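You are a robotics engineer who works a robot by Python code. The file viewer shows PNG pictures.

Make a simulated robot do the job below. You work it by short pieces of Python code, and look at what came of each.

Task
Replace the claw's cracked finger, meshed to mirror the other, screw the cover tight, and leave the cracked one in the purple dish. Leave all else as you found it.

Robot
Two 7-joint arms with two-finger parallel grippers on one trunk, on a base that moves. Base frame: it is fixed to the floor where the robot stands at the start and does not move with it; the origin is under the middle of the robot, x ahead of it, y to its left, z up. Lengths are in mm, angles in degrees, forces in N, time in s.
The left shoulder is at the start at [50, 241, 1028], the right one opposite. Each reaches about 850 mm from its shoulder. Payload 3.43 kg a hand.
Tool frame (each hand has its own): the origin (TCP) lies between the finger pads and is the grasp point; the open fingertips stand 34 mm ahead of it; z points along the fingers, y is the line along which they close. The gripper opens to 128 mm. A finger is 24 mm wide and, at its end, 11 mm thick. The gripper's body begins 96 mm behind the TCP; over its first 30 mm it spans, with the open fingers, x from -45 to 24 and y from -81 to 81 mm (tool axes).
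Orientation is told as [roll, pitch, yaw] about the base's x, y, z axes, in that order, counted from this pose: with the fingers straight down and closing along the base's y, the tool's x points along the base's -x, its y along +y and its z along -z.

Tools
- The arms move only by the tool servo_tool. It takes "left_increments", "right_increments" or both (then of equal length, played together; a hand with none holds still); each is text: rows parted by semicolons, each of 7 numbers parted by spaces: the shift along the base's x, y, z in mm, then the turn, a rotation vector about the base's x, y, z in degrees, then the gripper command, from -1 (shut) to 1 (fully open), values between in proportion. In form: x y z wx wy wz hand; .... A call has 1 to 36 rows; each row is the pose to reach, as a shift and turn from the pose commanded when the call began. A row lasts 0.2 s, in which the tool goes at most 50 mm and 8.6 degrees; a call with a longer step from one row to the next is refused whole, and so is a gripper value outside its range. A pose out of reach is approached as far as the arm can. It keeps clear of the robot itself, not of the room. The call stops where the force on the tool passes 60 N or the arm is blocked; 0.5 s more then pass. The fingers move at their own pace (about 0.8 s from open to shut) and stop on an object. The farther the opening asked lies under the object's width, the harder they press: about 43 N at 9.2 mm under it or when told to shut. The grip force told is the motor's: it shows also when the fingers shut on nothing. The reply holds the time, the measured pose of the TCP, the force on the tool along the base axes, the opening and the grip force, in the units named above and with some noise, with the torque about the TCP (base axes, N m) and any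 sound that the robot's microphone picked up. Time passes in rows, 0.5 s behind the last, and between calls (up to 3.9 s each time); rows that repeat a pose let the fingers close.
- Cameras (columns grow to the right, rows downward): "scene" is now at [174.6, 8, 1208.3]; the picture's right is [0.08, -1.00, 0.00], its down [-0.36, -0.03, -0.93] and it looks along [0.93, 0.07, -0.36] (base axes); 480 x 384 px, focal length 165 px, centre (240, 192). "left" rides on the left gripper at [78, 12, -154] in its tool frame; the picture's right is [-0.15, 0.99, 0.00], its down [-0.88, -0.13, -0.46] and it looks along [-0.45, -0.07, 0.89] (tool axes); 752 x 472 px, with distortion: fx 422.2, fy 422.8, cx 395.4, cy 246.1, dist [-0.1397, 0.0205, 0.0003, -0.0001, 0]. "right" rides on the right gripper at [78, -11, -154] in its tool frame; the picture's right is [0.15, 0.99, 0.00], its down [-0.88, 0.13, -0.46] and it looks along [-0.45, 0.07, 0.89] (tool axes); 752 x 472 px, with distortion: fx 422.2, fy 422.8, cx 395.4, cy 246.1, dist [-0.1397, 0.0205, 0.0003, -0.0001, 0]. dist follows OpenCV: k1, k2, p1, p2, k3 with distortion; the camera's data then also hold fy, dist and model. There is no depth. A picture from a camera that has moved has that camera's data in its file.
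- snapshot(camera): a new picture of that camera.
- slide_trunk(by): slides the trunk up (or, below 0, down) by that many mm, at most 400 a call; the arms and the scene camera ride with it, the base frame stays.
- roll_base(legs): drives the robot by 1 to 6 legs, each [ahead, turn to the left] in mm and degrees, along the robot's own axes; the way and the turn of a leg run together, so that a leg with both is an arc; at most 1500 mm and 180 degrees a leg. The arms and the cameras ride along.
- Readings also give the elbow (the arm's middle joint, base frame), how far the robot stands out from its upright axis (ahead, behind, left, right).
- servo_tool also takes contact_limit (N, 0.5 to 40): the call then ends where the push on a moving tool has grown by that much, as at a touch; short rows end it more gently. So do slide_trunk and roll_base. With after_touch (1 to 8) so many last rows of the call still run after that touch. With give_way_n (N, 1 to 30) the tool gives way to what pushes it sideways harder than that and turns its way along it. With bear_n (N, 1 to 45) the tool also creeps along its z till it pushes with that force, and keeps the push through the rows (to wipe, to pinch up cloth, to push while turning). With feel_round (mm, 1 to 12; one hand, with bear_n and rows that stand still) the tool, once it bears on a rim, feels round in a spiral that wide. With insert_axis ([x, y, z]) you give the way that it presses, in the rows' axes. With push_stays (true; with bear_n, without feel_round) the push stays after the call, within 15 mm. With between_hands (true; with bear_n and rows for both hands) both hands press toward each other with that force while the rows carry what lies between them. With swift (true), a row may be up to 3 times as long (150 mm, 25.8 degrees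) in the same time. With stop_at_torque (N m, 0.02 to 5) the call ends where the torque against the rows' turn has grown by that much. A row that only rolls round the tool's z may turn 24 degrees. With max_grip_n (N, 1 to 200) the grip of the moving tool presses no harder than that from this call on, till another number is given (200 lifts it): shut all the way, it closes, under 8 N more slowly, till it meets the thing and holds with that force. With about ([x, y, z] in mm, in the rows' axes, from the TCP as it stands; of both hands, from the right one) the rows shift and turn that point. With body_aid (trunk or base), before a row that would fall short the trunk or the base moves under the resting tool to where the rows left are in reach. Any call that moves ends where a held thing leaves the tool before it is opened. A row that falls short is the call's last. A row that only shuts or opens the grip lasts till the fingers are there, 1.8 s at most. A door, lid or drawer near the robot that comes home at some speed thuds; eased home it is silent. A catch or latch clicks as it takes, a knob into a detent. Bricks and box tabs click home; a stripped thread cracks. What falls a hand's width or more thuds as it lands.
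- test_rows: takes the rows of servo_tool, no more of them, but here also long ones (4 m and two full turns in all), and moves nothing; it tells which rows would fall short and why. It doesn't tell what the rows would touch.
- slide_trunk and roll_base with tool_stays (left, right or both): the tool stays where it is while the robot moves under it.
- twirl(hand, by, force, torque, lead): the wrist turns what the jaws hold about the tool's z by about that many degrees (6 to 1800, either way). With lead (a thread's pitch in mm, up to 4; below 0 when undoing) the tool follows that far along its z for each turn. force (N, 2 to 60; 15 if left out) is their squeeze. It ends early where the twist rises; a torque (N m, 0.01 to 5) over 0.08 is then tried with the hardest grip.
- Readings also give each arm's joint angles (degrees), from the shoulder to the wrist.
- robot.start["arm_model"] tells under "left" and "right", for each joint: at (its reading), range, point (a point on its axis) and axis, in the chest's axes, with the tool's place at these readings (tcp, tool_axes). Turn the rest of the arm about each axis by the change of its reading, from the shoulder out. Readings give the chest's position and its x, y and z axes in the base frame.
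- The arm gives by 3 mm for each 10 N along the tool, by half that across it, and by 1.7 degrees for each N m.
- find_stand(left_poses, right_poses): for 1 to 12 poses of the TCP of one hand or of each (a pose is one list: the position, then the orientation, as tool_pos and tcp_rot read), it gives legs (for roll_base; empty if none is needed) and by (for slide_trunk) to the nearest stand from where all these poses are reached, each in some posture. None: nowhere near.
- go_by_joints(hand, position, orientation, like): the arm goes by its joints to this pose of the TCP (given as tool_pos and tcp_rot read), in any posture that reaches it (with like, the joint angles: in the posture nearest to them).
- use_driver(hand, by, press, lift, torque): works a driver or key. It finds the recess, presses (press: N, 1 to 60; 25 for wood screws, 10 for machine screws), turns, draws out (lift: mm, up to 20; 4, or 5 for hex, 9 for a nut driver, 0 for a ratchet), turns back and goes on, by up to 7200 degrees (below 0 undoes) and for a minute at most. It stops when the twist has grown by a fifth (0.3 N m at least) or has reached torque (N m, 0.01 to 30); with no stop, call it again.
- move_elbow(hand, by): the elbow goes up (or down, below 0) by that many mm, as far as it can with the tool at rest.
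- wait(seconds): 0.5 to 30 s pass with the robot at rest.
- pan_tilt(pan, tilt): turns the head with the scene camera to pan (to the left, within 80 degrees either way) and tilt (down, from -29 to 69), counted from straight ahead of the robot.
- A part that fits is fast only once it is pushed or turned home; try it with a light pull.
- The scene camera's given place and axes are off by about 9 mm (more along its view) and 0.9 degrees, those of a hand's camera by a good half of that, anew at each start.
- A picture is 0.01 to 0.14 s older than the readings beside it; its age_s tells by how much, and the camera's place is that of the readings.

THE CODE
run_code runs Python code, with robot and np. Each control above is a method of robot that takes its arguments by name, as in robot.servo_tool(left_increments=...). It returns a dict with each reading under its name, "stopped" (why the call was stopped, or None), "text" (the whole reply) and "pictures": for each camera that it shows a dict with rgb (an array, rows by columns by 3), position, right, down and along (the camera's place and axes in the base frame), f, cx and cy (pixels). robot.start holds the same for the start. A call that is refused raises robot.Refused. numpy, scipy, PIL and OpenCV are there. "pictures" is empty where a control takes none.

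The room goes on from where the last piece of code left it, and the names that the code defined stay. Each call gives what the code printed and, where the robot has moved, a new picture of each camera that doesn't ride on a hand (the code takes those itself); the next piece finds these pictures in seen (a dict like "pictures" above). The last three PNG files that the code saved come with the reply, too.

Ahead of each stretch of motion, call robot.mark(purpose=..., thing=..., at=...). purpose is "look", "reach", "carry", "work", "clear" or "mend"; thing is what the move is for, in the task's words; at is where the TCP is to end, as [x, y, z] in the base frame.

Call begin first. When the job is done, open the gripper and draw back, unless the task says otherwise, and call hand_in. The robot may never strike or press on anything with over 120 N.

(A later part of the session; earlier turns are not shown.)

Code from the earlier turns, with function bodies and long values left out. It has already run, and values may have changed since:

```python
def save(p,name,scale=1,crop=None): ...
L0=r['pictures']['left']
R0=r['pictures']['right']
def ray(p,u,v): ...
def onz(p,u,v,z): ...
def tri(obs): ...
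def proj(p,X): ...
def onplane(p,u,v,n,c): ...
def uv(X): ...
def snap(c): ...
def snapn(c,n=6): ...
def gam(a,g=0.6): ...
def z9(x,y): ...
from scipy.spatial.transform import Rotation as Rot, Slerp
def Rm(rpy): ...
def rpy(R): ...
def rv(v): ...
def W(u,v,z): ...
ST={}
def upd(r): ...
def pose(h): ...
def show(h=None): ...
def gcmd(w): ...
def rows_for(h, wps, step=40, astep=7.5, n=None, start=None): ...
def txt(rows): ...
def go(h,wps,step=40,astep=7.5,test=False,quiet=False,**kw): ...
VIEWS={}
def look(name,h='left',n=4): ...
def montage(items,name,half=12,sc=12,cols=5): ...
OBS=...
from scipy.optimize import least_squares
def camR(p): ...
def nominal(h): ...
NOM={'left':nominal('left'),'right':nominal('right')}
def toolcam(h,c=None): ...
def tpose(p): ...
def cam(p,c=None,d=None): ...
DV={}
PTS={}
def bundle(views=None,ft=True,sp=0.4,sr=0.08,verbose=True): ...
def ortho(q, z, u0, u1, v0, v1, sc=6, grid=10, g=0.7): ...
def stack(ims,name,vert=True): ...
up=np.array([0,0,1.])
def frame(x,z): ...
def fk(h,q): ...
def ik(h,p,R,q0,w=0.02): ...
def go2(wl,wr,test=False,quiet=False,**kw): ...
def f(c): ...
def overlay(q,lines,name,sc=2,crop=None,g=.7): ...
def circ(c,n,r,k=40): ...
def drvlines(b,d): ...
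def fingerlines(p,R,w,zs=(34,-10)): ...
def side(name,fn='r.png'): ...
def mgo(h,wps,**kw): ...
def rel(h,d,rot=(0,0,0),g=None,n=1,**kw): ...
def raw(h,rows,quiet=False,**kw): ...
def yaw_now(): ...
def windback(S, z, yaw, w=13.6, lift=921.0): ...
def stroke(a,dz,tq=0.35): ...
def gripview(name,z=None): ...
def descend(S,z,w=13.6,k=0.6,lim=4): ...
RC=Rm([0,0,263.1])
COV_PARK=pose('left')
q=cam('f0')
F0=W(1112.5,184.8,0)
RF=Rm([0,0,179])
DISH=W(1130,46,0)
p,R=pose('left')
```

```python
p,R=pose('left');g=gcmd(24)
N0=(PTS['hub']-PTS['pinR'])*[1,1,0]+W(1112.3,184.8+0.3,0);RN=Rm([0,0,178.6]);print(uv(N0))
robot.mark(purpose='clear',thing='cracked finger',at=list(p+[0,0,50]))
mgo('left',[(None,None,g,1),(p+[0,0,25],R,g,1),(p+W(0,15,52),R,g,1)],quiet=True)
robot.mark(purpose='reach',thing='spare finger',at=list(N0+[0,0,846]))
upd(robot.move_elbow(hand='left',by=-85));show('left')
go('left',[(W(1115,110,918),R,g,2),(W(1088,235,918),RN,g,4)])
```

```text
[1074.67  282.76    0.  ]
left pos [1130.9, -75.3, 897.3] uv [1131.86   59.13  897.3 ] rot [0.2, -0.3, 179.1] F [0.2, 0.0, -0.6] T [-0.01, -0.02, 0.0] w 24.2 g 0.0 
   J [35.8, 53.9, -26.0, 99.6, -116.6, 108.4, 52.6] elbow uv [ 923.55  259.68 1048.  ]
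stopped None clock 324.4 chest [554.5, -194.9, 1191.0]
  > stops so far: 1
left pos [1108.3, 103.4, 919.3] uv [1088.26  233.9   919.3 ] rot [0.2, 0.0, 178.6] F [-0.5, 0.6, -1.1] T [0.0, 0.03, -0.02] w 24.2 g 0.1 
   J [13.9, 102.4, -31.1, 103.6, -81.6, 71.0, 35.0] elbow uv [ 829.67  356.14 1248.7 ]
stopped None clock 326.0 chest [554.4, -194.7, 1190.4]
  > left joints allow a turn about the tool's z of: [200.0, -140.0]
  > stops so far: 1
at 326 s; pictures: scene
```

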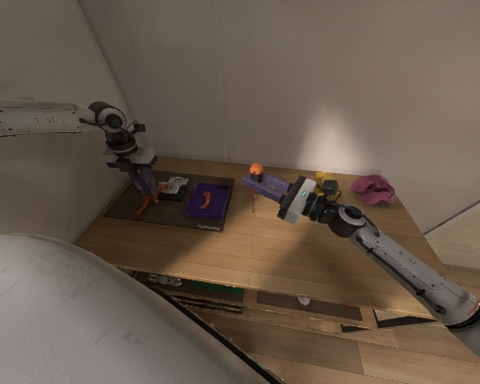

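```python
def simulate(h,wps,q=None,start=None):
    rows,_=rows_for(h,wps,step=8,astep=3,start=start or pose(h));q=np.array(ST[h+'_joint angles']) if q is None else np.array(q,float);p0,Rr=start or pose(h);out=[]
    Cw=np.array(ST['chest axes']).T;c=np.array(ST['chest position'])
    for rw in rows:
        q,e=ik(h,p0+rw[:3],rv(rw[3:6])@Rr,q);out.append((uv(p0+rw[:3]).round(),q.round(),uv(c+Cw@fk(h,q)[2][3]).round(),round(e,1)))
    return out
o=simulate('left',[(W(1115,110,918),RN,0),(W(1088,235,918),RN,0)],q=[35.8, 53.9, -26.0, 99.6, -116.6, 108.4, 52.6],start=(W(1131.9,59,897),RN))
for x in o[::4]+o[-1:]: print(*x)
print()
o=simulate('left',[(N0+[0,0,895],RN,0),(N0+[0,0,845],RN,0),(N0+[0,0,915],RN,0),(F0+[0,0,915],RN,0)])
for x in o[::3]+o[-1:]: print(*x)
```

```text
[1130.   65.  900.] [  35.   55.  -26.  100. -116.  108.   52.] [ 918.  261. 1050.] 0.0
[1121.   91.  910.] [  32.   60.  -22.  103. -113.  108.   51.] [ 905.  282. 1062.] 0.0
[1113.  118.  918.] [  27.   65.  -18.  104. -109.  106.   49.] [ 890.  304. 1078.] 0.0
[1107.  149.  918.] [  20.   71.  -13.  105. -105.  101.   46.] [ 871.  327. 1100.] 0.0
[1100.  180.  918.] [   7.   79.   -5.  105. -100.   94.   43.] [ 851.  348. 1134.] 0.0
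[1093.  212.  918.] [ -12.   77.   16.  104. -102.   97.   38.] [ 831.  355. 1121.] 0.0
[1088.  235.  918.] [ -17.   72.   25.  103. -105.  101.   33.] [ 817.  355. 1103.] 0.0

[1087.  240.  916.] [ 14. 103. -32. 103. -81.  70.  34.] [ 828.  358. 1252.] 0.0
[1081.  258.  907.] [ 15. 105. -37. 102. -79.  66.  30.] [ 823.  357. 1262.] 0.0
[1076.  277.  898.] [ 15. 107. -42. 101. -77.  63.  27.] [ 820.  357. 1268.] 0.0
[1075.  283.  881.] [ 15. 106. -43. 100. -78.  60.  26.] [ 822.  358. 1262.] 0.0
[1075.  283.  859.] [ 13. 103. -44.  98. -80.  59.  27.] [ 828.  359. 1249.] 0.0
[1075.  283.  853.] [ 13. 102. -44.  98. -81.  58.  27.] [ 829.  359. 1244.] 0.0
[1075.  283.  876.] [ 14. 105. -44.  99. -79.  60.  26.] [ 823.  358. 1259.] 0.0
[1075.  283.  899.] [ 16. 108. -43. 100. -76.  62.  26.] [ 817.  357. 1272.] 0.0
[1077.  276.  915.] [ 16. 108. -40. 101. -76.  64.  27.] [ 816.  356. 1276.] 0.0
[1085.  255.  915.] [ 14. 105. -35. 102. -79.  68.  31.] [ 825.  357. 1260.] 0.0
[1094.  234.  915.] [ 13. 100. -29. 102. -83.  73.  35.] [ 834.  358. 1237.] 0.0
[1102.  213.  915.] [ 14.  93. -23. 102. -89.  80.  39.] [ 843.  358. 1202.] 0.0
[1110.  192.  915.] [ 18.  85. -21. 102. -96.  88.  41.] [ 855.  351. 1162.] 0.0
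[1112.  185.  915.] [ 20.  82. -21. 101. -97.  91.  42.] [ 859.  347. 1150.] 0.0
at 326 s; pictures: none, as the robot has not moved
```

```python
go('left',[(N0+W(3,-10,908),RN,g,1),(N0+[0,0,885],RN,g,1),(N0+[0,0,863],RN,g,1)])
look('n0');overlay('n0',[[PTS['hub']],[N0+[0,0,816.5]]],'l2.png',2,g=.6)
descend(N0,845.6,w=24,lim=3);show('left')
look('n1');stack([overlay(k,[],None,5,crop=(280,100,450,330),g=.6) for k in('f1','n1')],'l.png',vert=False)
```

```text
left pos [1100.0, 152.9, 862.0] uv [1074.16  282.07  862.  ] rot [0.2, -0.1, 178.6] F [-0.9, -0.3, 0.8] T [0.01, 0.02, -0.02] w 24.2 g 0.1 
   J [13.2, 103.5, -43.8, 98.9, -79.8, 58.8, 27.0] elbow uv [ 829.96  357.08 1254.4 ]
stopped None clock 327.1 chest [554.5, -194.9, 1190.5]
  > left joints allow a turn about the tool's z of: [200.0, -210.0]
  > stops so far: 1
down [  0.57  -1.36 846.3 ] tool err [-0.44 -1.41 -0.  ] None [0.0, -0.5, 0.3]
left pos [1101.0, 152.1, 846.3] uv [1075.25  281.39  846.3 ] rot [0.1, -0.1, 178.6] F [0.0, -0.5, 0.3] T [0.02, 0.0, 0.01] w 24.2 g 0.0 
   J [12.3, 101.5, -44.1, 97.8, -81.6, 57.7, 27.5] elbow uv [ 830.62  358.27 1242.4 ]
stopped None clock 328.3 chest [554.5, -194.8, 1190.5]
  > left joints allow a turn about the tool's z of: [200.0, -140.0]
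  > stops so far: 1
at 328 s; pictures: scene, l2.png, l.png
```

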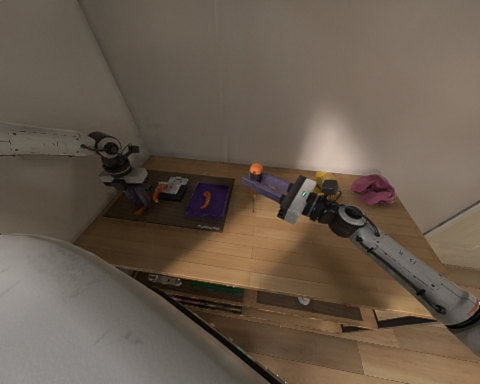

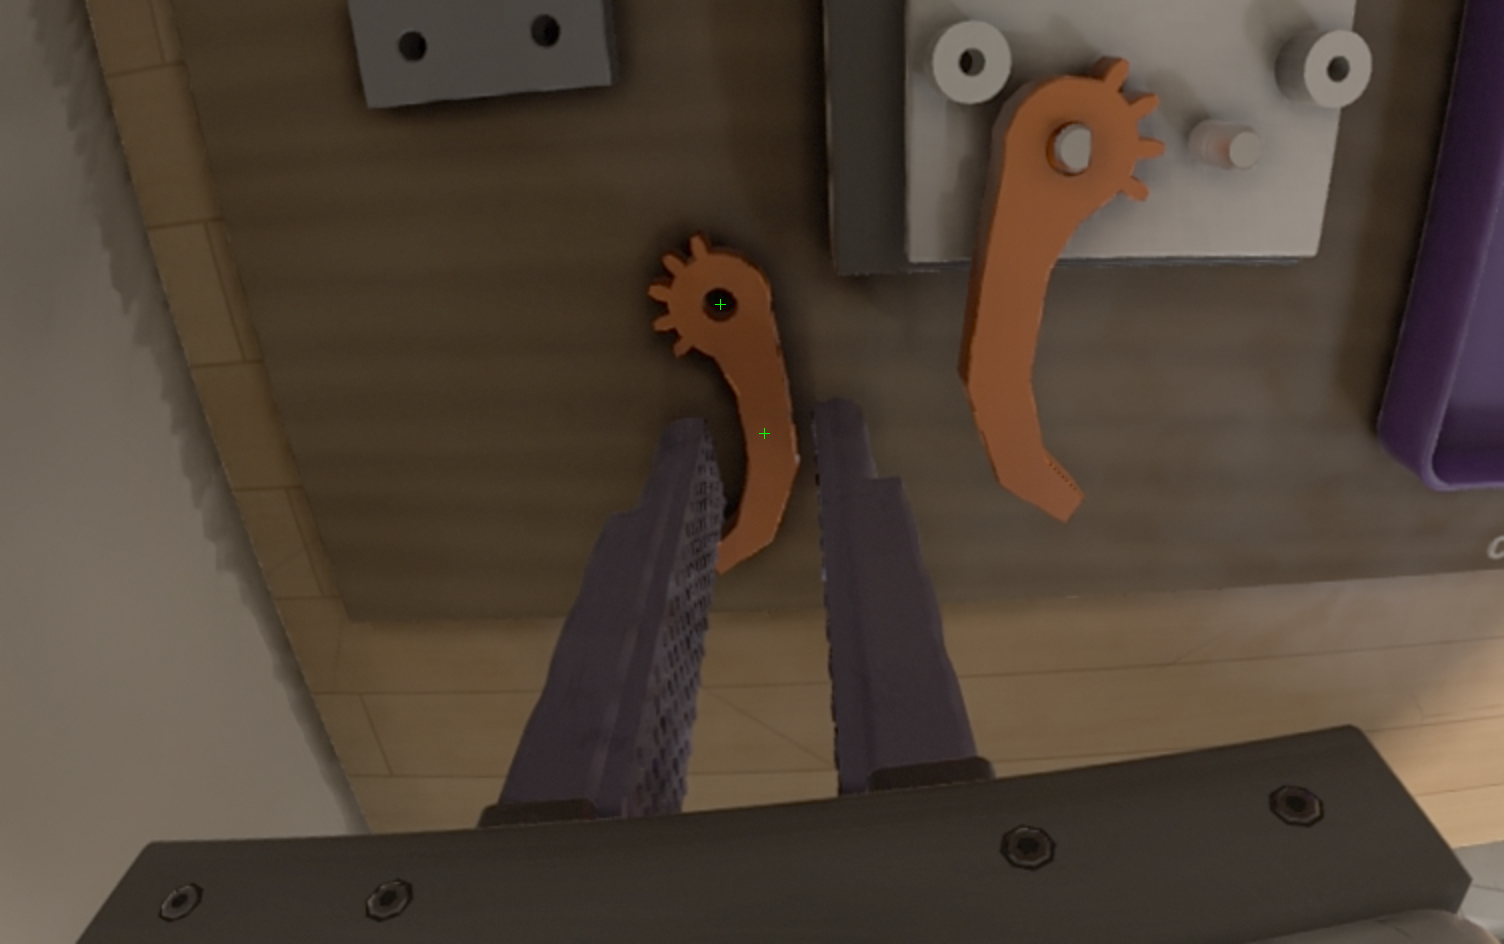

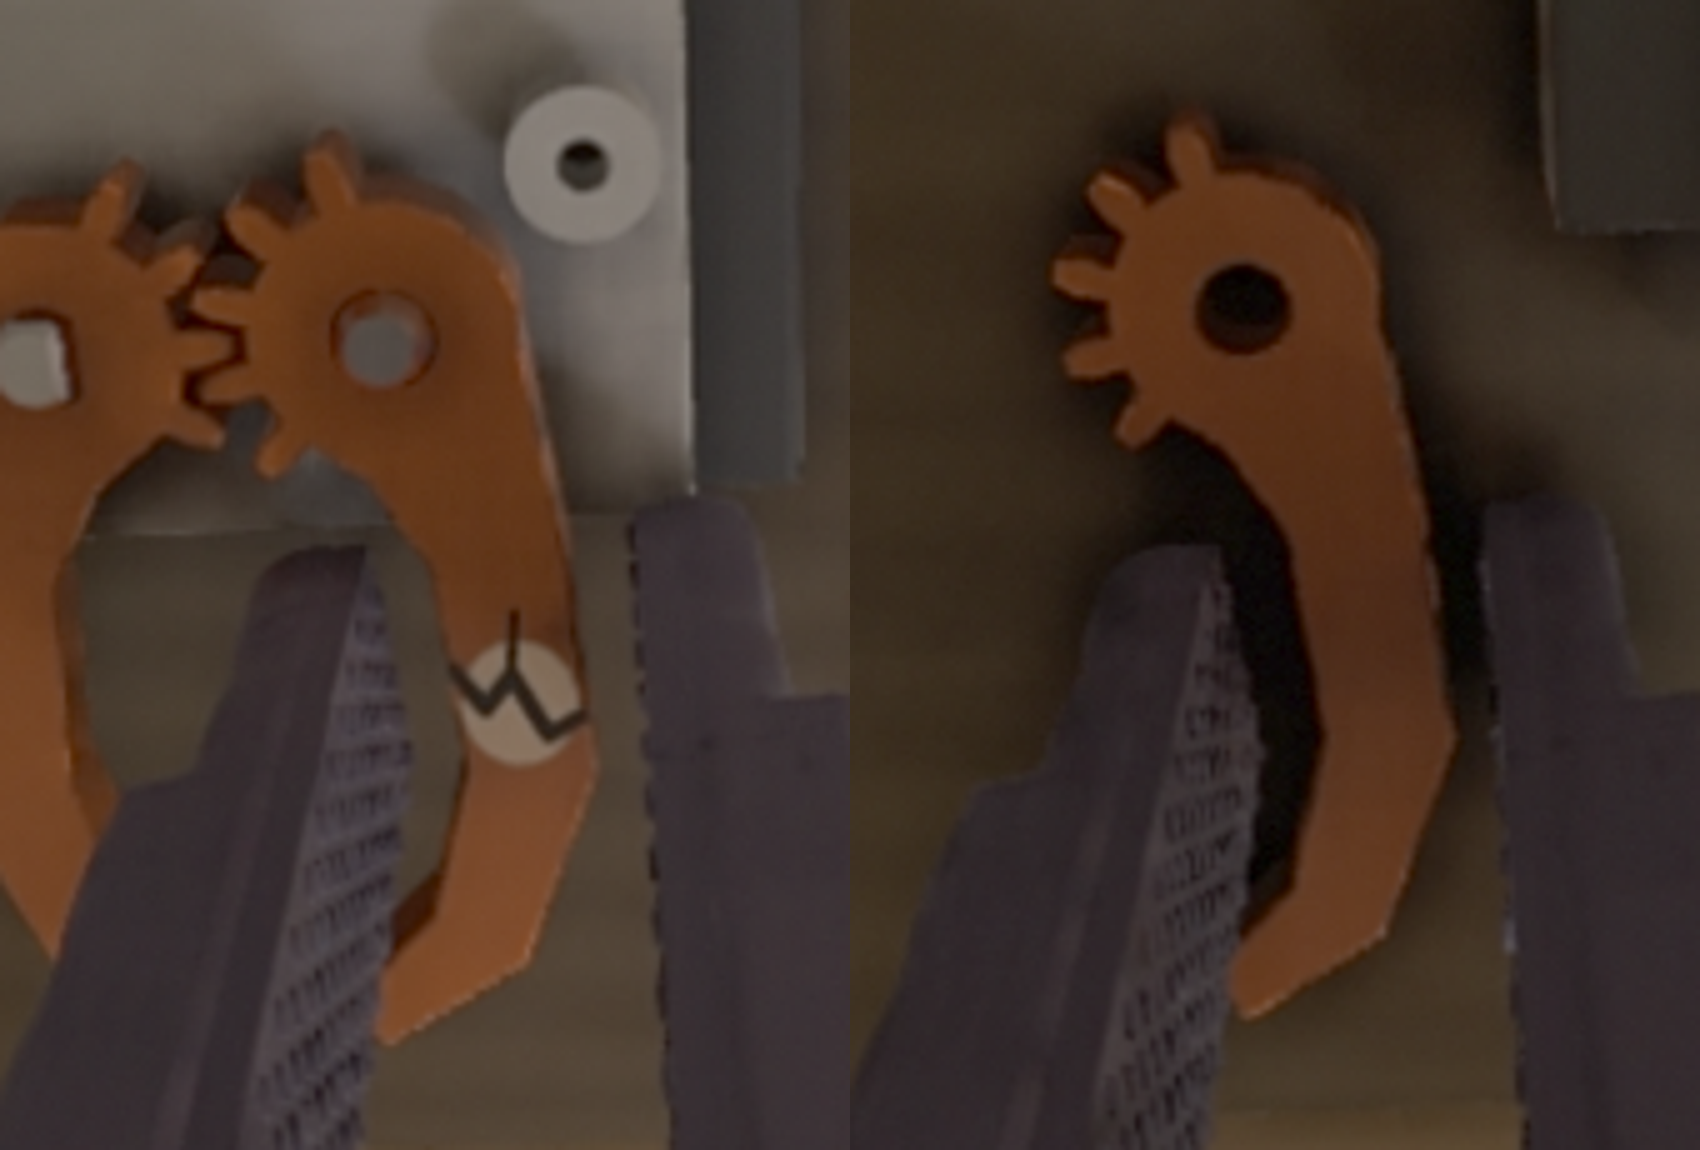

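```python
for nm,P0,h in(('L0',L0,'left'),('R0',R0,'right')):
    R=Rm(robot.start[h+'_tcp_rot']);print(nm,R.T@(P0['position']-np.array(robot.start[h+'_tool_pos'])),Rot.from_matrix((R.T@camR(P0))@NOM[h][1].T).as_rotvec(degrees=True))
for k,p in VIEWS.items():
    if p['hand']=='left': print(k,p['tR'].T@(p['position']-p['tp']),Rot.from_matrix((p['tR'].T@camR(p))@NOM['left'][1].T).as_rotvec(degrees=True))
```

```text
L0 [  75.73    9.83 -152.15] [ 0.02  0.17 -0.08]
R0 [  76.98  -11.87 -154.02] [ 0.07 -0.08  0.04]
a0 [  76.74   10.89 -153.77] [ 0.13 -0.04  0.  ]
a1 [  76.93   11.52 -152.98] [0.02 0.12 0.03]
a2 [  77.19   10.18 -153.94] [-0.11 -0.11  0.08]
a3 [  77.03   10.67 -152.31] [-0.03  0.03 -0.12]
a4 [  78.3     8.49 -153.6 ] [ 0.   -0.02 -0.04]
d0 [  77.32    8.89 -153.77] [0.02 0.1  0.1 ]
h0 [  78.02   12.11 -152.91] [0.05 0.09 0.15]
h1 [  77.53   11.84 -153.35] [ 0.02  0.08 -0.01]
h2 [  77.69   10.2  -151.74] [0.03 0.13 0.03]
h3 [  77.63   11.98 -153.2 ] [-0.09  0.03  0.08]
h4 [  77.88   10.77 -152.72] [-0.07  0.01  0.09]
s0 [  77.21   10.97 -152.93] [ 0.22  0.   -0.05]
s1 [  76.91   12.48 -153.92] [-0.04  0.19  0.01]
s2 [  77.27   13.22 -152.66] [-0.06  0.14 -0.02]
s3 [  78.55   12.64 -152.94] [ 0.18 -0.03  0.02]
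s4 [  77.92   12.14 -154.16] [ 0.11  0.16 -0.11]
h5 [  78.83   10.62 -153.76] [0.04 0.23 0.04]
t0 [  77.34   11.19 -152.05] [ 0.02  0.22 -0.05]
t1 [  76.93   10.95 -153.5 ] [0.05 0.17 0.1 ]
t2 [  78.54   11.62 -155.57] [0.06 0.07 0.19]
t3 [  76.52   10.9  -153.34] [-0.13  0.08  0.02]
t4 [  77.31   11.21 -153.5 ] [-0.07 -0.   -0.05]
t5 [  77.16   10.96 -152.8 ] [-0.11  0.08  0.  ]
t6_0 [  76.63   11.38 -154.22] [ 0.06  0.06 -0.  ]
t6_1 [  77.2    11.92 -152.28] [ 0.07  0.14 -0.  ]
t7_0 [  77.71   12.87 -152.86] [0.13 0.09 0.12]
u0 [  75.86   11.2  -152.84] [-0.01  0.1   0.1 ]
u1_0 [  76.48   12.94 -154.15] [ 0.09 -0.03  0.09]
u1_1 [  76.65   11.93 -154.04] [0.13 0.04 0.03]
u1_2 [  75.77   12.47 -154.07] [0.1  0.04 0.04]
c0 [  77.34   11.   -152.15] [ 0.04 -0.09 -0.1 ]
c1 [  76.57   13.73 -153.27] [ 0.05  0.09 -0.05]
c2 [  77.49   12.11 -154.86] [ 0.13  0.02 -0.01]
c3 [  77.64   13.17 -152.76] [ 0.04  0.07 -0.05]
c4 [  76.64   12.66 -152.15] [-0.01  0.03 -0.02]
f0 [  79.92   11.71 -154.3 ] [-0.05  0.04  0.  ]
f1 [  78.67   12.56 -152.35] [ 0.09  0.2  -0.06]
f2 [  78.18   11.13 -153.24] [ 0.12 -0.01 -0.11]
f3 [  78.77   12.12 -152.15] [ 0.04  0.04 -0.02]
f4 [  78.21   11.89 -153.89] [-0.01  0.09 -0.12]
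n0 [  78.64   12.32 -154.7 ] [ 0.15  0.06 -0.16]
n1 [  78.73   11.44 -153.32] [ 0.09  0.17 -0.07]
at 328 s; pictures: none, as the robot has not moved
```

```python
print([snap('left')['position'] for i in range(4)])
OBS['f1']=dict(postR=(250+733/5,100+166/5),pinR=(250+530/5,100+347/5))
OBS['f2']=dict(postR=(260+679/5,100+168.5/5),pinR=(260+475/5,100+349/5))
OBS['f3']=dict(postR=(260+(1642-950)/5,100+97/5))
OBS['n0']=dict(hub=(719.5/2,304.5/2),b1=(545.5/2,31/2),b2=(412.5/2,46/2),postL=(971.5/2,62/2),postR=(1337.5/2,68.5/2),pinR=(1245/2,147.5/2))
OBS['n1']=dict(hub=(280+(1245-850)/5,100+309/5))
OBS['u0']=dict(pL=(230+936/8,150+319/8),pR=(230+496/8,150+385/8))
OBS['f4']=dict(postR=(90/2,460/2))
MIX=0.
def tpose(p):
    t,Rr=NOM[p['hand']];R=camR(p)@Rr.T;return (1-MIX)*p['tp']+MIX*(p['position']-R@t),R
NOM['left']=(np.array([77.5,11.6,-153.4]),rv([0.04,0.07,0])@NOM['left'][1])
for MIX in(0,0.5,1):
    DV.clear();bundle(verbose=False,sp=0.6);print(MIX,np.sqrt(np.mean(np.array(list(DV.values()))**2,0)))
```

```text
[array([1179.7,  139. ,  999.5]), array([1179.7,  139. ,  999.5]), array([1179.7,  139. ,  999.5]), array([1179.7,  139. ,  999.5])]
cal [ 6.82  5.98  0.43 -0.15 -0.22 -0.1  11.84  1.16 -0.01] sd [0.39 0.32 0.97 0.06 0.08 0.1  0.21 0.26 0.69] cost 33.17944099080432 323
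0 [0.4  0.52 0.24 0.01 0.02 0.03]
cal [ 6.86  6.04  0.28 -0.16 -0.22 -0.08 11.84  1.19 -0.01] sd [0.38 0.31 0.95 0.06 0.07 0.1  0.21 0.26 0.69] cost 31.440273933191314 323
0.5 [0.39 0.42 0.24 0.01 0.02 0.02]
cal [ 6.89  6.06  0.22 -0.17 -0.23 -0.06 11.83  1.2  -0.01] sd [0.39 0.32 0.97 0.06 0.08 0.1  0.21 0.27 0.69] cost 38.91085454500109 323
1 [0.58 0.45 0.47 0.02 0.02 0.03]
at 328 s; pictures: none, as the robot has not moved
```

```python
MIX=0.4;DV.clear();bundle(verbose=False,sp=0.5)
for n in('pinR','postR','postL','hub','pL','pR','sL','sR','gtip','ktip'): print(n,uv(PTS[n]))
print({k:DV[k][:3] for k in('f1','f2','n0','n1')})
raw('left',[[0,0,0,0,0,0,-1]],max_grip_n=40);look('n2')
p,R=pose('left');T=W(1111.3,184.8,912)
robot.mark(purpose='carry',thing='spare finger',at=list(T*[1,1,0]+[0,0,890]))
mgo('left',[(p+[0,0,12],R,-1,1),(p+[0,0,42],R,-1,1),(p+W(2,-6,68),R,-1,1),(p+W(11,-30,78),R,-1,1),(p+W(24,-65,78),RF,-1,1),(T+W(-2,6,7),RF,-1,1),(T,RF,-1,1)])
look('n3');stack([overlay(k,[],None,5,crop=(250,90,440,330),g=.6) for k in('f3','n3')],'l.png',vert=False)
```

```text
cal [ 6.85  6.04  0.31 -0.16 -0.22 -0.09 11.84  1.18 -0.01] sd [0.36 0.29 0.93 0.06 0.07 0.09 0.21 0.26 0.69] cost 33.42323569832478 323
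pinR [1146.97  193.73  867.28]
postR [1160.75  175.7   863.52]
postL [1160.92  241.83  863.4 ]
hub [1109.13  291.39  816.53]
pL [1146.67  223.85  867.78]
pR [1146.65  193.77  867.86]
sL [1160.95  241.85  872.06]
sR [1160.63  175.87  871.22]
gtip [1070.15  217.76  860.98]
ktip [1069.9   200.24  860.25]
{'f1': array([ 0.75, -0.21, -0.09]), 'f2': array([-0.11, -0.31,  0.11]), 'n0': array([0.16, 0.08, 0.13]), 'n1': array([-0.75,  1.29,  0.18])}
left pos [1101.0, 152.2, 846.2] uv [1075.23  281.49  846.2 ] rot [0.1, -0.1, 178.6] F [-0.6, 0.2, -0.4] T [-0.01, 0.03, 0.02] w 12.2 g 43.2 
   J [12.3, 101.5, -44.1, 97.8, -81.6, 57.7, 27.5] elbow uv [ 830.62  358.27 1242.4 ]
stopped None clock 329.1 chest [554.5, -194.8, 1190.5]
  > left_mean force: [-0.08, 0.11, 0.01]
  > right_mean force: [0.13, -0.01, 0.39]
  > left joints allow a turn about the tool's z of: [200.0, -140.0]
  > stops so far: 1
left pos [1125.0, 53.0, 913.5] uv [1110.81  185.83  913.5 ] rot [0.0, 0.1, 178.6] F [-0.1, -0.3, -0.5] T [0.01, 0.0, 0.03] w 12.2 g 43.0 
   J [15.7, 81.8, -16.9, 102.1, -98.1, 90.6, 42.1] elbow uv [ 854.22  350.41 1152.1 ]
stopped None clock 330.9 chest [554.5, -194.9, 1191.0]
  > left joints allow a turn about the tool's z of: [210.0, -130.0]
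  > stops so far: 1
at 331 s; pictures: scene, l.png
```

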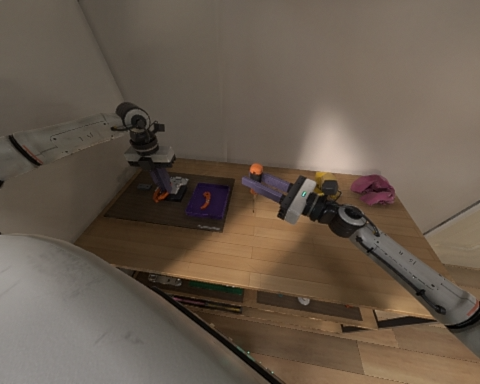

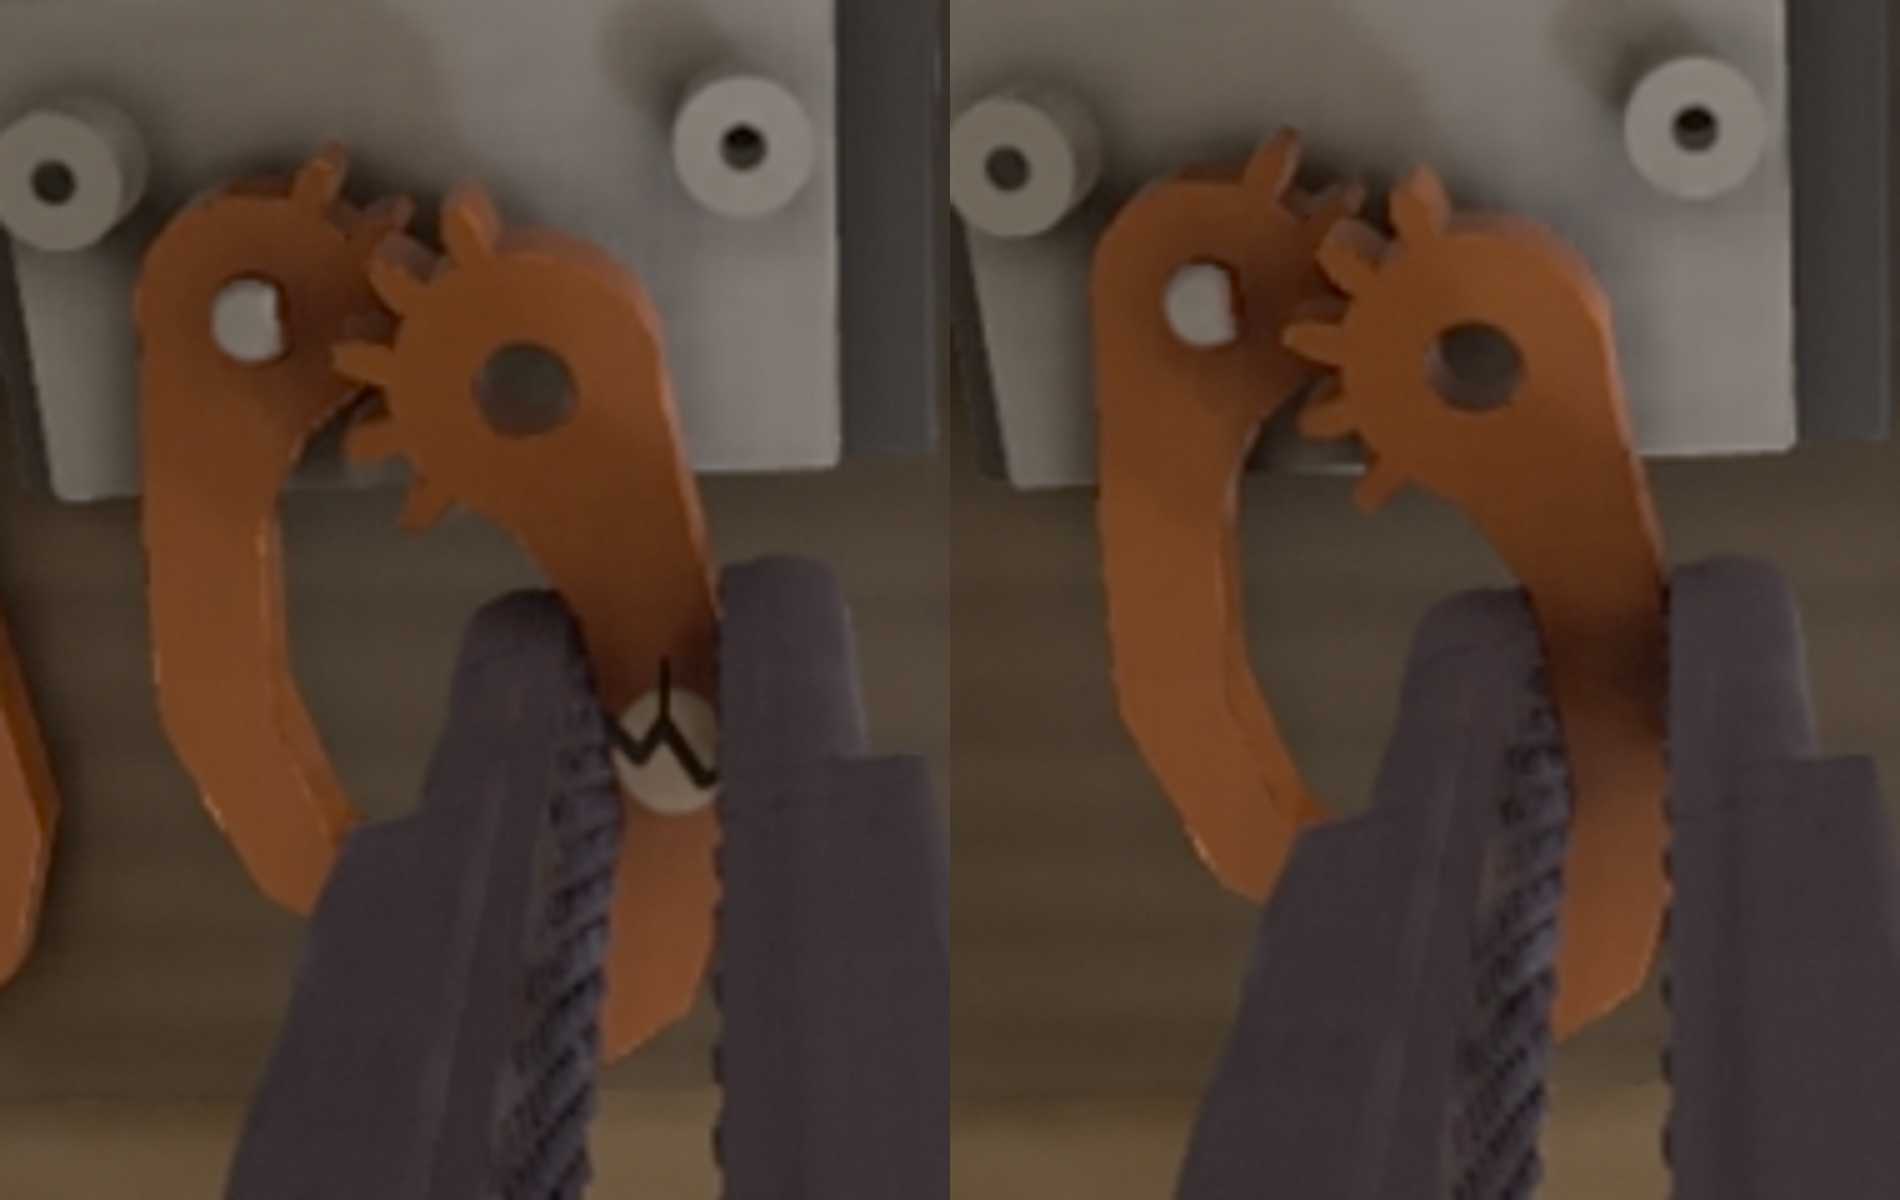

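```python
def fitcirc(q,X,r,z=None,sign=1,chan=None,span=2.0):
    # find circle of radius r (mm) near world point X in the plane z: edge dark inside (sign=1) or bright inside (sign=-1)
    z=X[2] if z is None else z;c=uv(X);h=r+span+2;sc=10
    a=ortho(q,z,c[0]-h,c[0]+h,c[1]-h,c[1]+h,sc=sc,grid=None)
    a=a.mean(2) if chan is None else chan(a)
    from scipy.ndimage import map_coordinates
    t=np.linspace(0,2*np.pi,72,endpoint=False)
    def score(du,dv):
        f=lambda rr: map_coordinates(a,[(h-du-rr*np.cos(t))*sc-.5,(h-dv-rr*np.sin(t))*sc-.5],order=1)
        e=sign*(f(r+.4)-f(r-.4));return np.mean(np.sign(e)*np.sqrt(abs(e)))
    best=max((score(i,j),i,j) for i in np.arange(-span,span+.01,.25) for j in np.arange(-span,span+.01,.25))
    best=max((score(best[1]+i,best[2]+j),best[1]+i,best[2]+j) for i in np.arange(-.25,.26,.05) for j in np.arange(-.25,.26,.05))
    return W(c[0]+best[1],c[1]+best[2],z),best[0]
def locate(name,feats=(('postL',2.1,1),('postR',2.1,1))):
    DV.pop(name,None);q=cam(name);obs={}
    for n,r,s in feats:
        X,sc=fitcirc(q,PTS[n],r,sign=s);obs[n]=proj(q,X)[0]
    return locate_px(name,obs)
def locate_px(name,obs):
    f=lambda d: np.concatenate([d[:3]/.5,d[3:]/.08,((proj(cam(VIEWS[name],None,d),[PTS[n] for n in obs])-np.array(list(obs.values())))/.25).ravel()])
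    s=least_squares(f,np.zeros(6));DV[name]=s.x;p,R=tpose(VIEWS[name]);print('locate',name,s.x,s.fun[6:]*.25)
    return p+s.x[:3],rv(s.x[3:])@R
red=lambda a:a[...,0]-a[...,2]
p2,R2_=locate('f2');print('old grip pose',uv(p2),rpy(R2_))
p3,R3_=locate('f3');zt=p2[2]-860.8
X,s=fitcirc(cam('f3'),onz(cam('f3'),355,167.8,p3[2]-zt),4.1,chan=red);HUB0=R3_.T@(X-p3);print('old hub in tool',HUB0,'-> world',uv(p2+R2_@HUB0),uv(PTS['pinR']))
p,R=locate('n3');X,s=fitcirc(cam('n3'),onz(cam('n3'),354.8,163.2,p[2]-30),4.1,chan=red);HUB=R.T@(X-p);print('hub in tool',HUB,s,'world',uv(X),'tcp',uv(p),rpy(R))
```

```text
locate f2 [-0.08 -0.37  0.06 -0.   -0.   -0.01] [-0.01  0.01  0.05 -0.01]
old grip pose [1113.67  183.8   887.74] [  0.13  -0.28 179.01]
locate f3 [ 0.16 -0.71 -0.15 -0.01 -0.    0.02] [ 0.05  0.12  0.03 -0.16]
old hub in tool [33.22 -7.27 26.79] -> world [1145.87  194.32  860.77] [1146.97  193.73  867.28]
locate n3 [-0.34  0.14 -0.26  0.    0.01  0.05] [ 0.13  0.16 -0.13 -0.13]
hub in tool [34.32 -7.34 30.12] 4.619249 world [1144.04  196.3   882.95] tcp [1110.49  185.64  912.95] [ -0.1    0.18 178.7 ]
at 331 s; pictures: none, as the robot has not moved
```

```python
PIN=W(1146.8,193.75,867.3)
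d=PIN-X+W(0,-0.18,0);d[2]=-5.5
rel('left',d,(0,0,0.3),n=2,quiet=True)
look('n4');p,R=locate('n4');X=p+R@HUB;print('err',uv(X-PIN),rpy(R),ST['left_ft_force'])
overlay('n4',[circ(PIN,up,3.4),circ(X,up,4.1)],'l.png',10,crop=(300,110,420,210),g=.6)
```

```text
locate n4 [-0.86 -0.03  0.14  0.01  0.01  0.04] [ 0.02  0.16  0.   -0.06]
err [ 0.1  -0.4   9.39] [ -0.05   0.1  179.18] [-0.3, -0.1, 0.7]
at 332 s; pictures: scene, l.png
```

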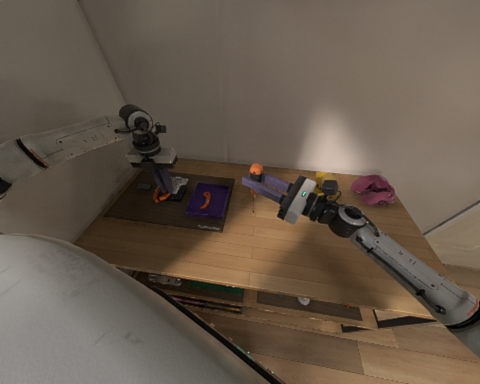

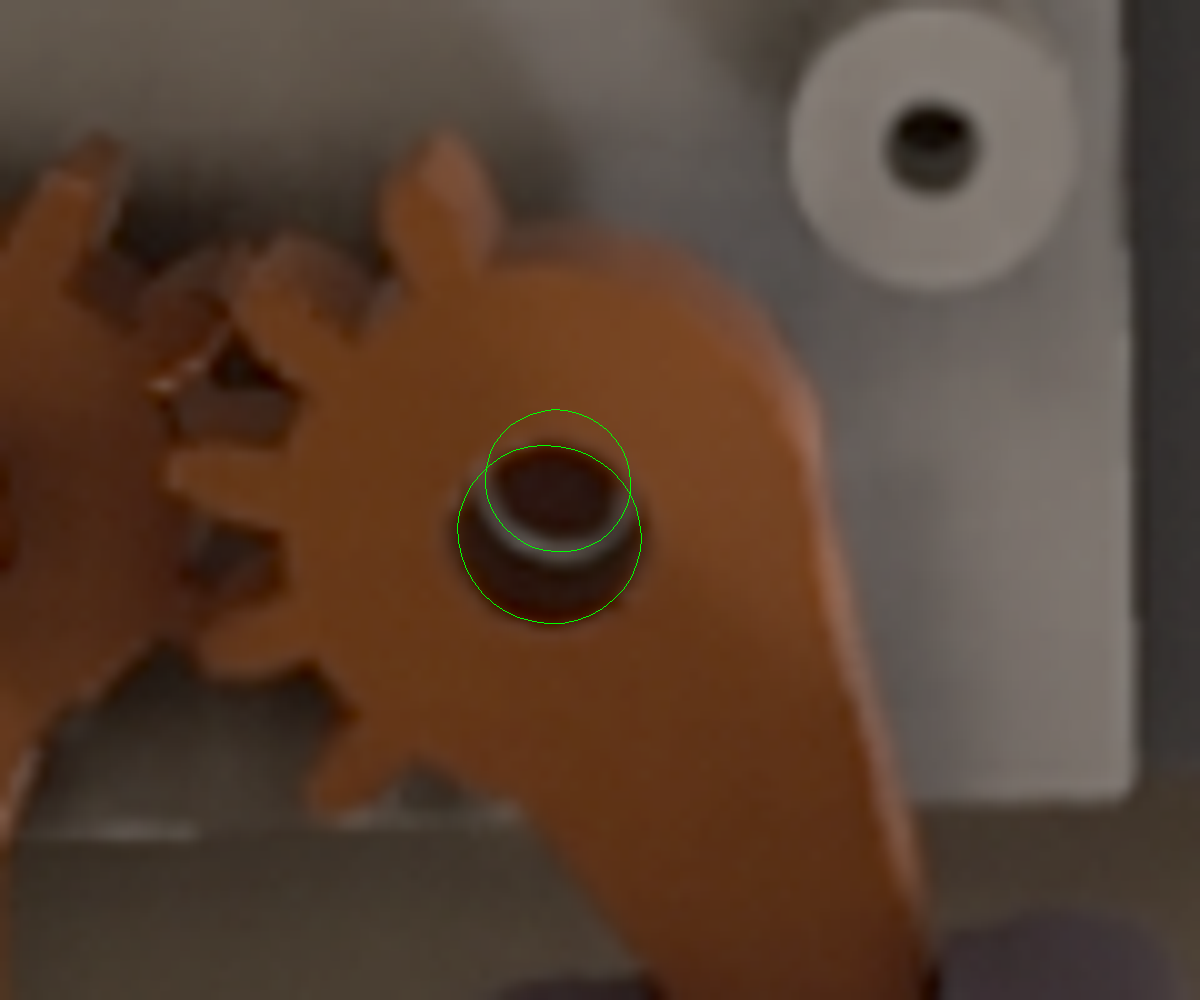

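```python
d=W(-0.25,0.4,0)
raw('left',[list(d+[0,0,-z])+[0,0,0,-1] for z in(.7,2,3.5,5,6.5,8,9.5,11,12.5,14,15.5,17,18.5,20)],contact_limit=4)
look('n5');p,R=locate('n5');X=p+R@HUB;print('err',uv(X-PIN),X[2],rpy(R),ST['left_ft_force'])
stack([overlay(k,[],None,5,crop=(250,90,440,330),g=.6) for k in('f2','n5')],'l.png',vert=False)
```

```text
left pos [1127.1, 50.2, 892.8] uv [1113.23  183.3   892.8 ] rot [-0.1, 0.1, 179.2] F [-0.9, -0.2, 1.0] T [-0.02, 0.0, 0.0] w 12.2 g 43.2 
   J [15.5, 79.4, -18.4, 100.9, -100.7, 89.3, 42.3] elbow uv [ 859.07  344.34 1134.1 ]
stopped stopped in row 13 (left hand): the force on the tool changed by as much as was asked; the commanded pose now lies on the row's line, as far along as the tool got clock 334.7 chest [554.4, -194.9, 1190.9]
  > left joints allow a turn about the tool's z of: [210.0, -140.0]
  > stops so far: 1
  > stopped in row 13 (left hand): the force on the tool changed by as much as was asked; the commanded pose now lies on the row's line, as far along as the tool got
locate n5 [ 0.15  0.07 -0.25  0.    0.    0.03] [ 0.08  0.11 -0.08 -0.13]
err [ 0.06  0.29 -4.8 ] 862.4967840313986 [ -0.12   0.06 179.2 ] [-0.9, -0.2, 1.0]
at 335 s; pictures: scene, l.png
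```

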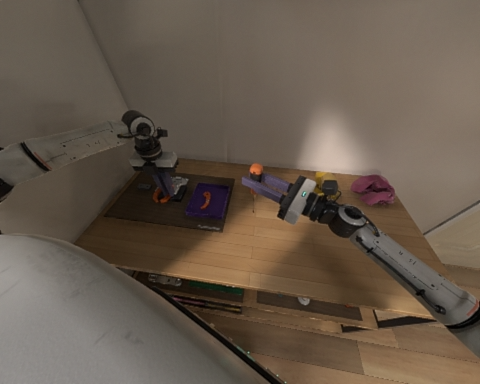

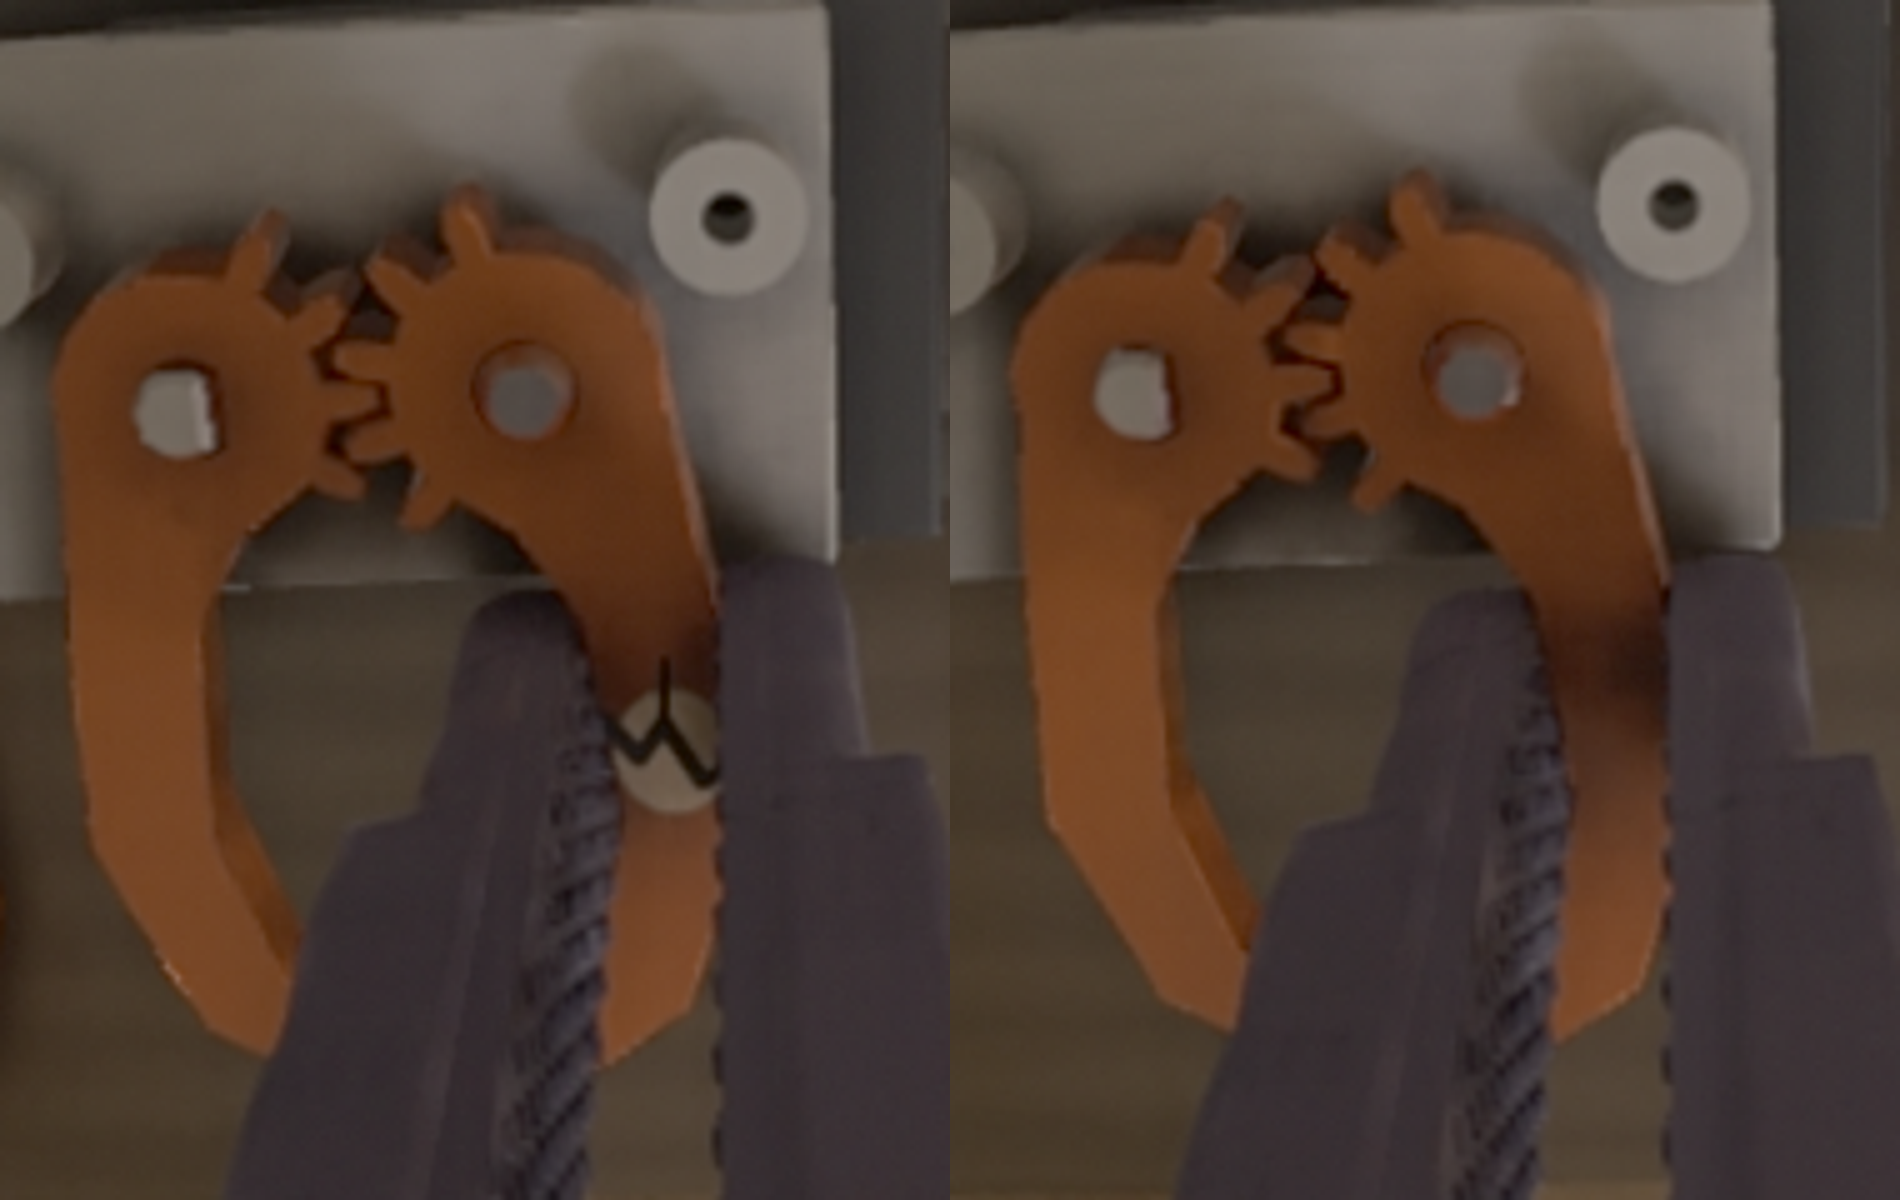

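```python
p,R=pose('left');g=gcmd(22);PK=COV_PARK[0]*[1,1,0]+W(0,0.8,0)
robot.mark(purpose='clear',thing='spare finger',at=list(p+W(25,10,38)))
mgo('left',[(None,None,g,1),(p+[0,0,20],R,g,1),(p+W(25,10,38),Rm([0,0,187]),g,1)],quiet=True)
robot.mark(purpose='reach',thing='cover',at=list(PK+[0,0,850]))
go('left',[(PK+W(-25,-5,925),Rm([0,0,248]),g,8),(PK+W(-4,0,900),Rm([0,0,256]),g,1),(PK+[0,0,870],RC,g,1)])
look('c5');overlay('c5',[],'l.png',2,g=.6)
locate('c5');locate('c4')
stack([ortho(k,861.5,1060,1180,160,260,sc=8) for k in('c4','c5')],'m1.png',vert=False)
ortho('c5',813,1200,1270,155,265,sc=10).save('m2.png')
```

```text
left pos [1256.1, 62.9, 869.2] uv [1239.82  211.18  869.2 ] rot [0.1, -0.1, -96.8] F [-0.1, -1.1, -0.1] T [-0.02, -0.02, -0.01] w 22.3 g 0.0 
   J [46.4, 53.8, -25.1, 58.2, -124.9, 98.2, 99.9] elbow uv [ 946.62  246.92 1076.6 ]
stopped None clock 338.7 chest [554.4, -194.8, 1191.0]
  > left joints allow a turn about the tool's z of: [270.0, -80.0]
  > stops so far: 1
locate c5 [ 0.04  0.6  -0.16  0.01 -0.01 -0.01] [-0.07 -0.05  0.06 -0.01]
locate c4 [ 0.26  0.    0.04 -0.01  0.   -0.01] [ 0.02 -0.06  0.    0.07]
at 339 s; pictures: scene, l.png, m1.png, m2.png
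```

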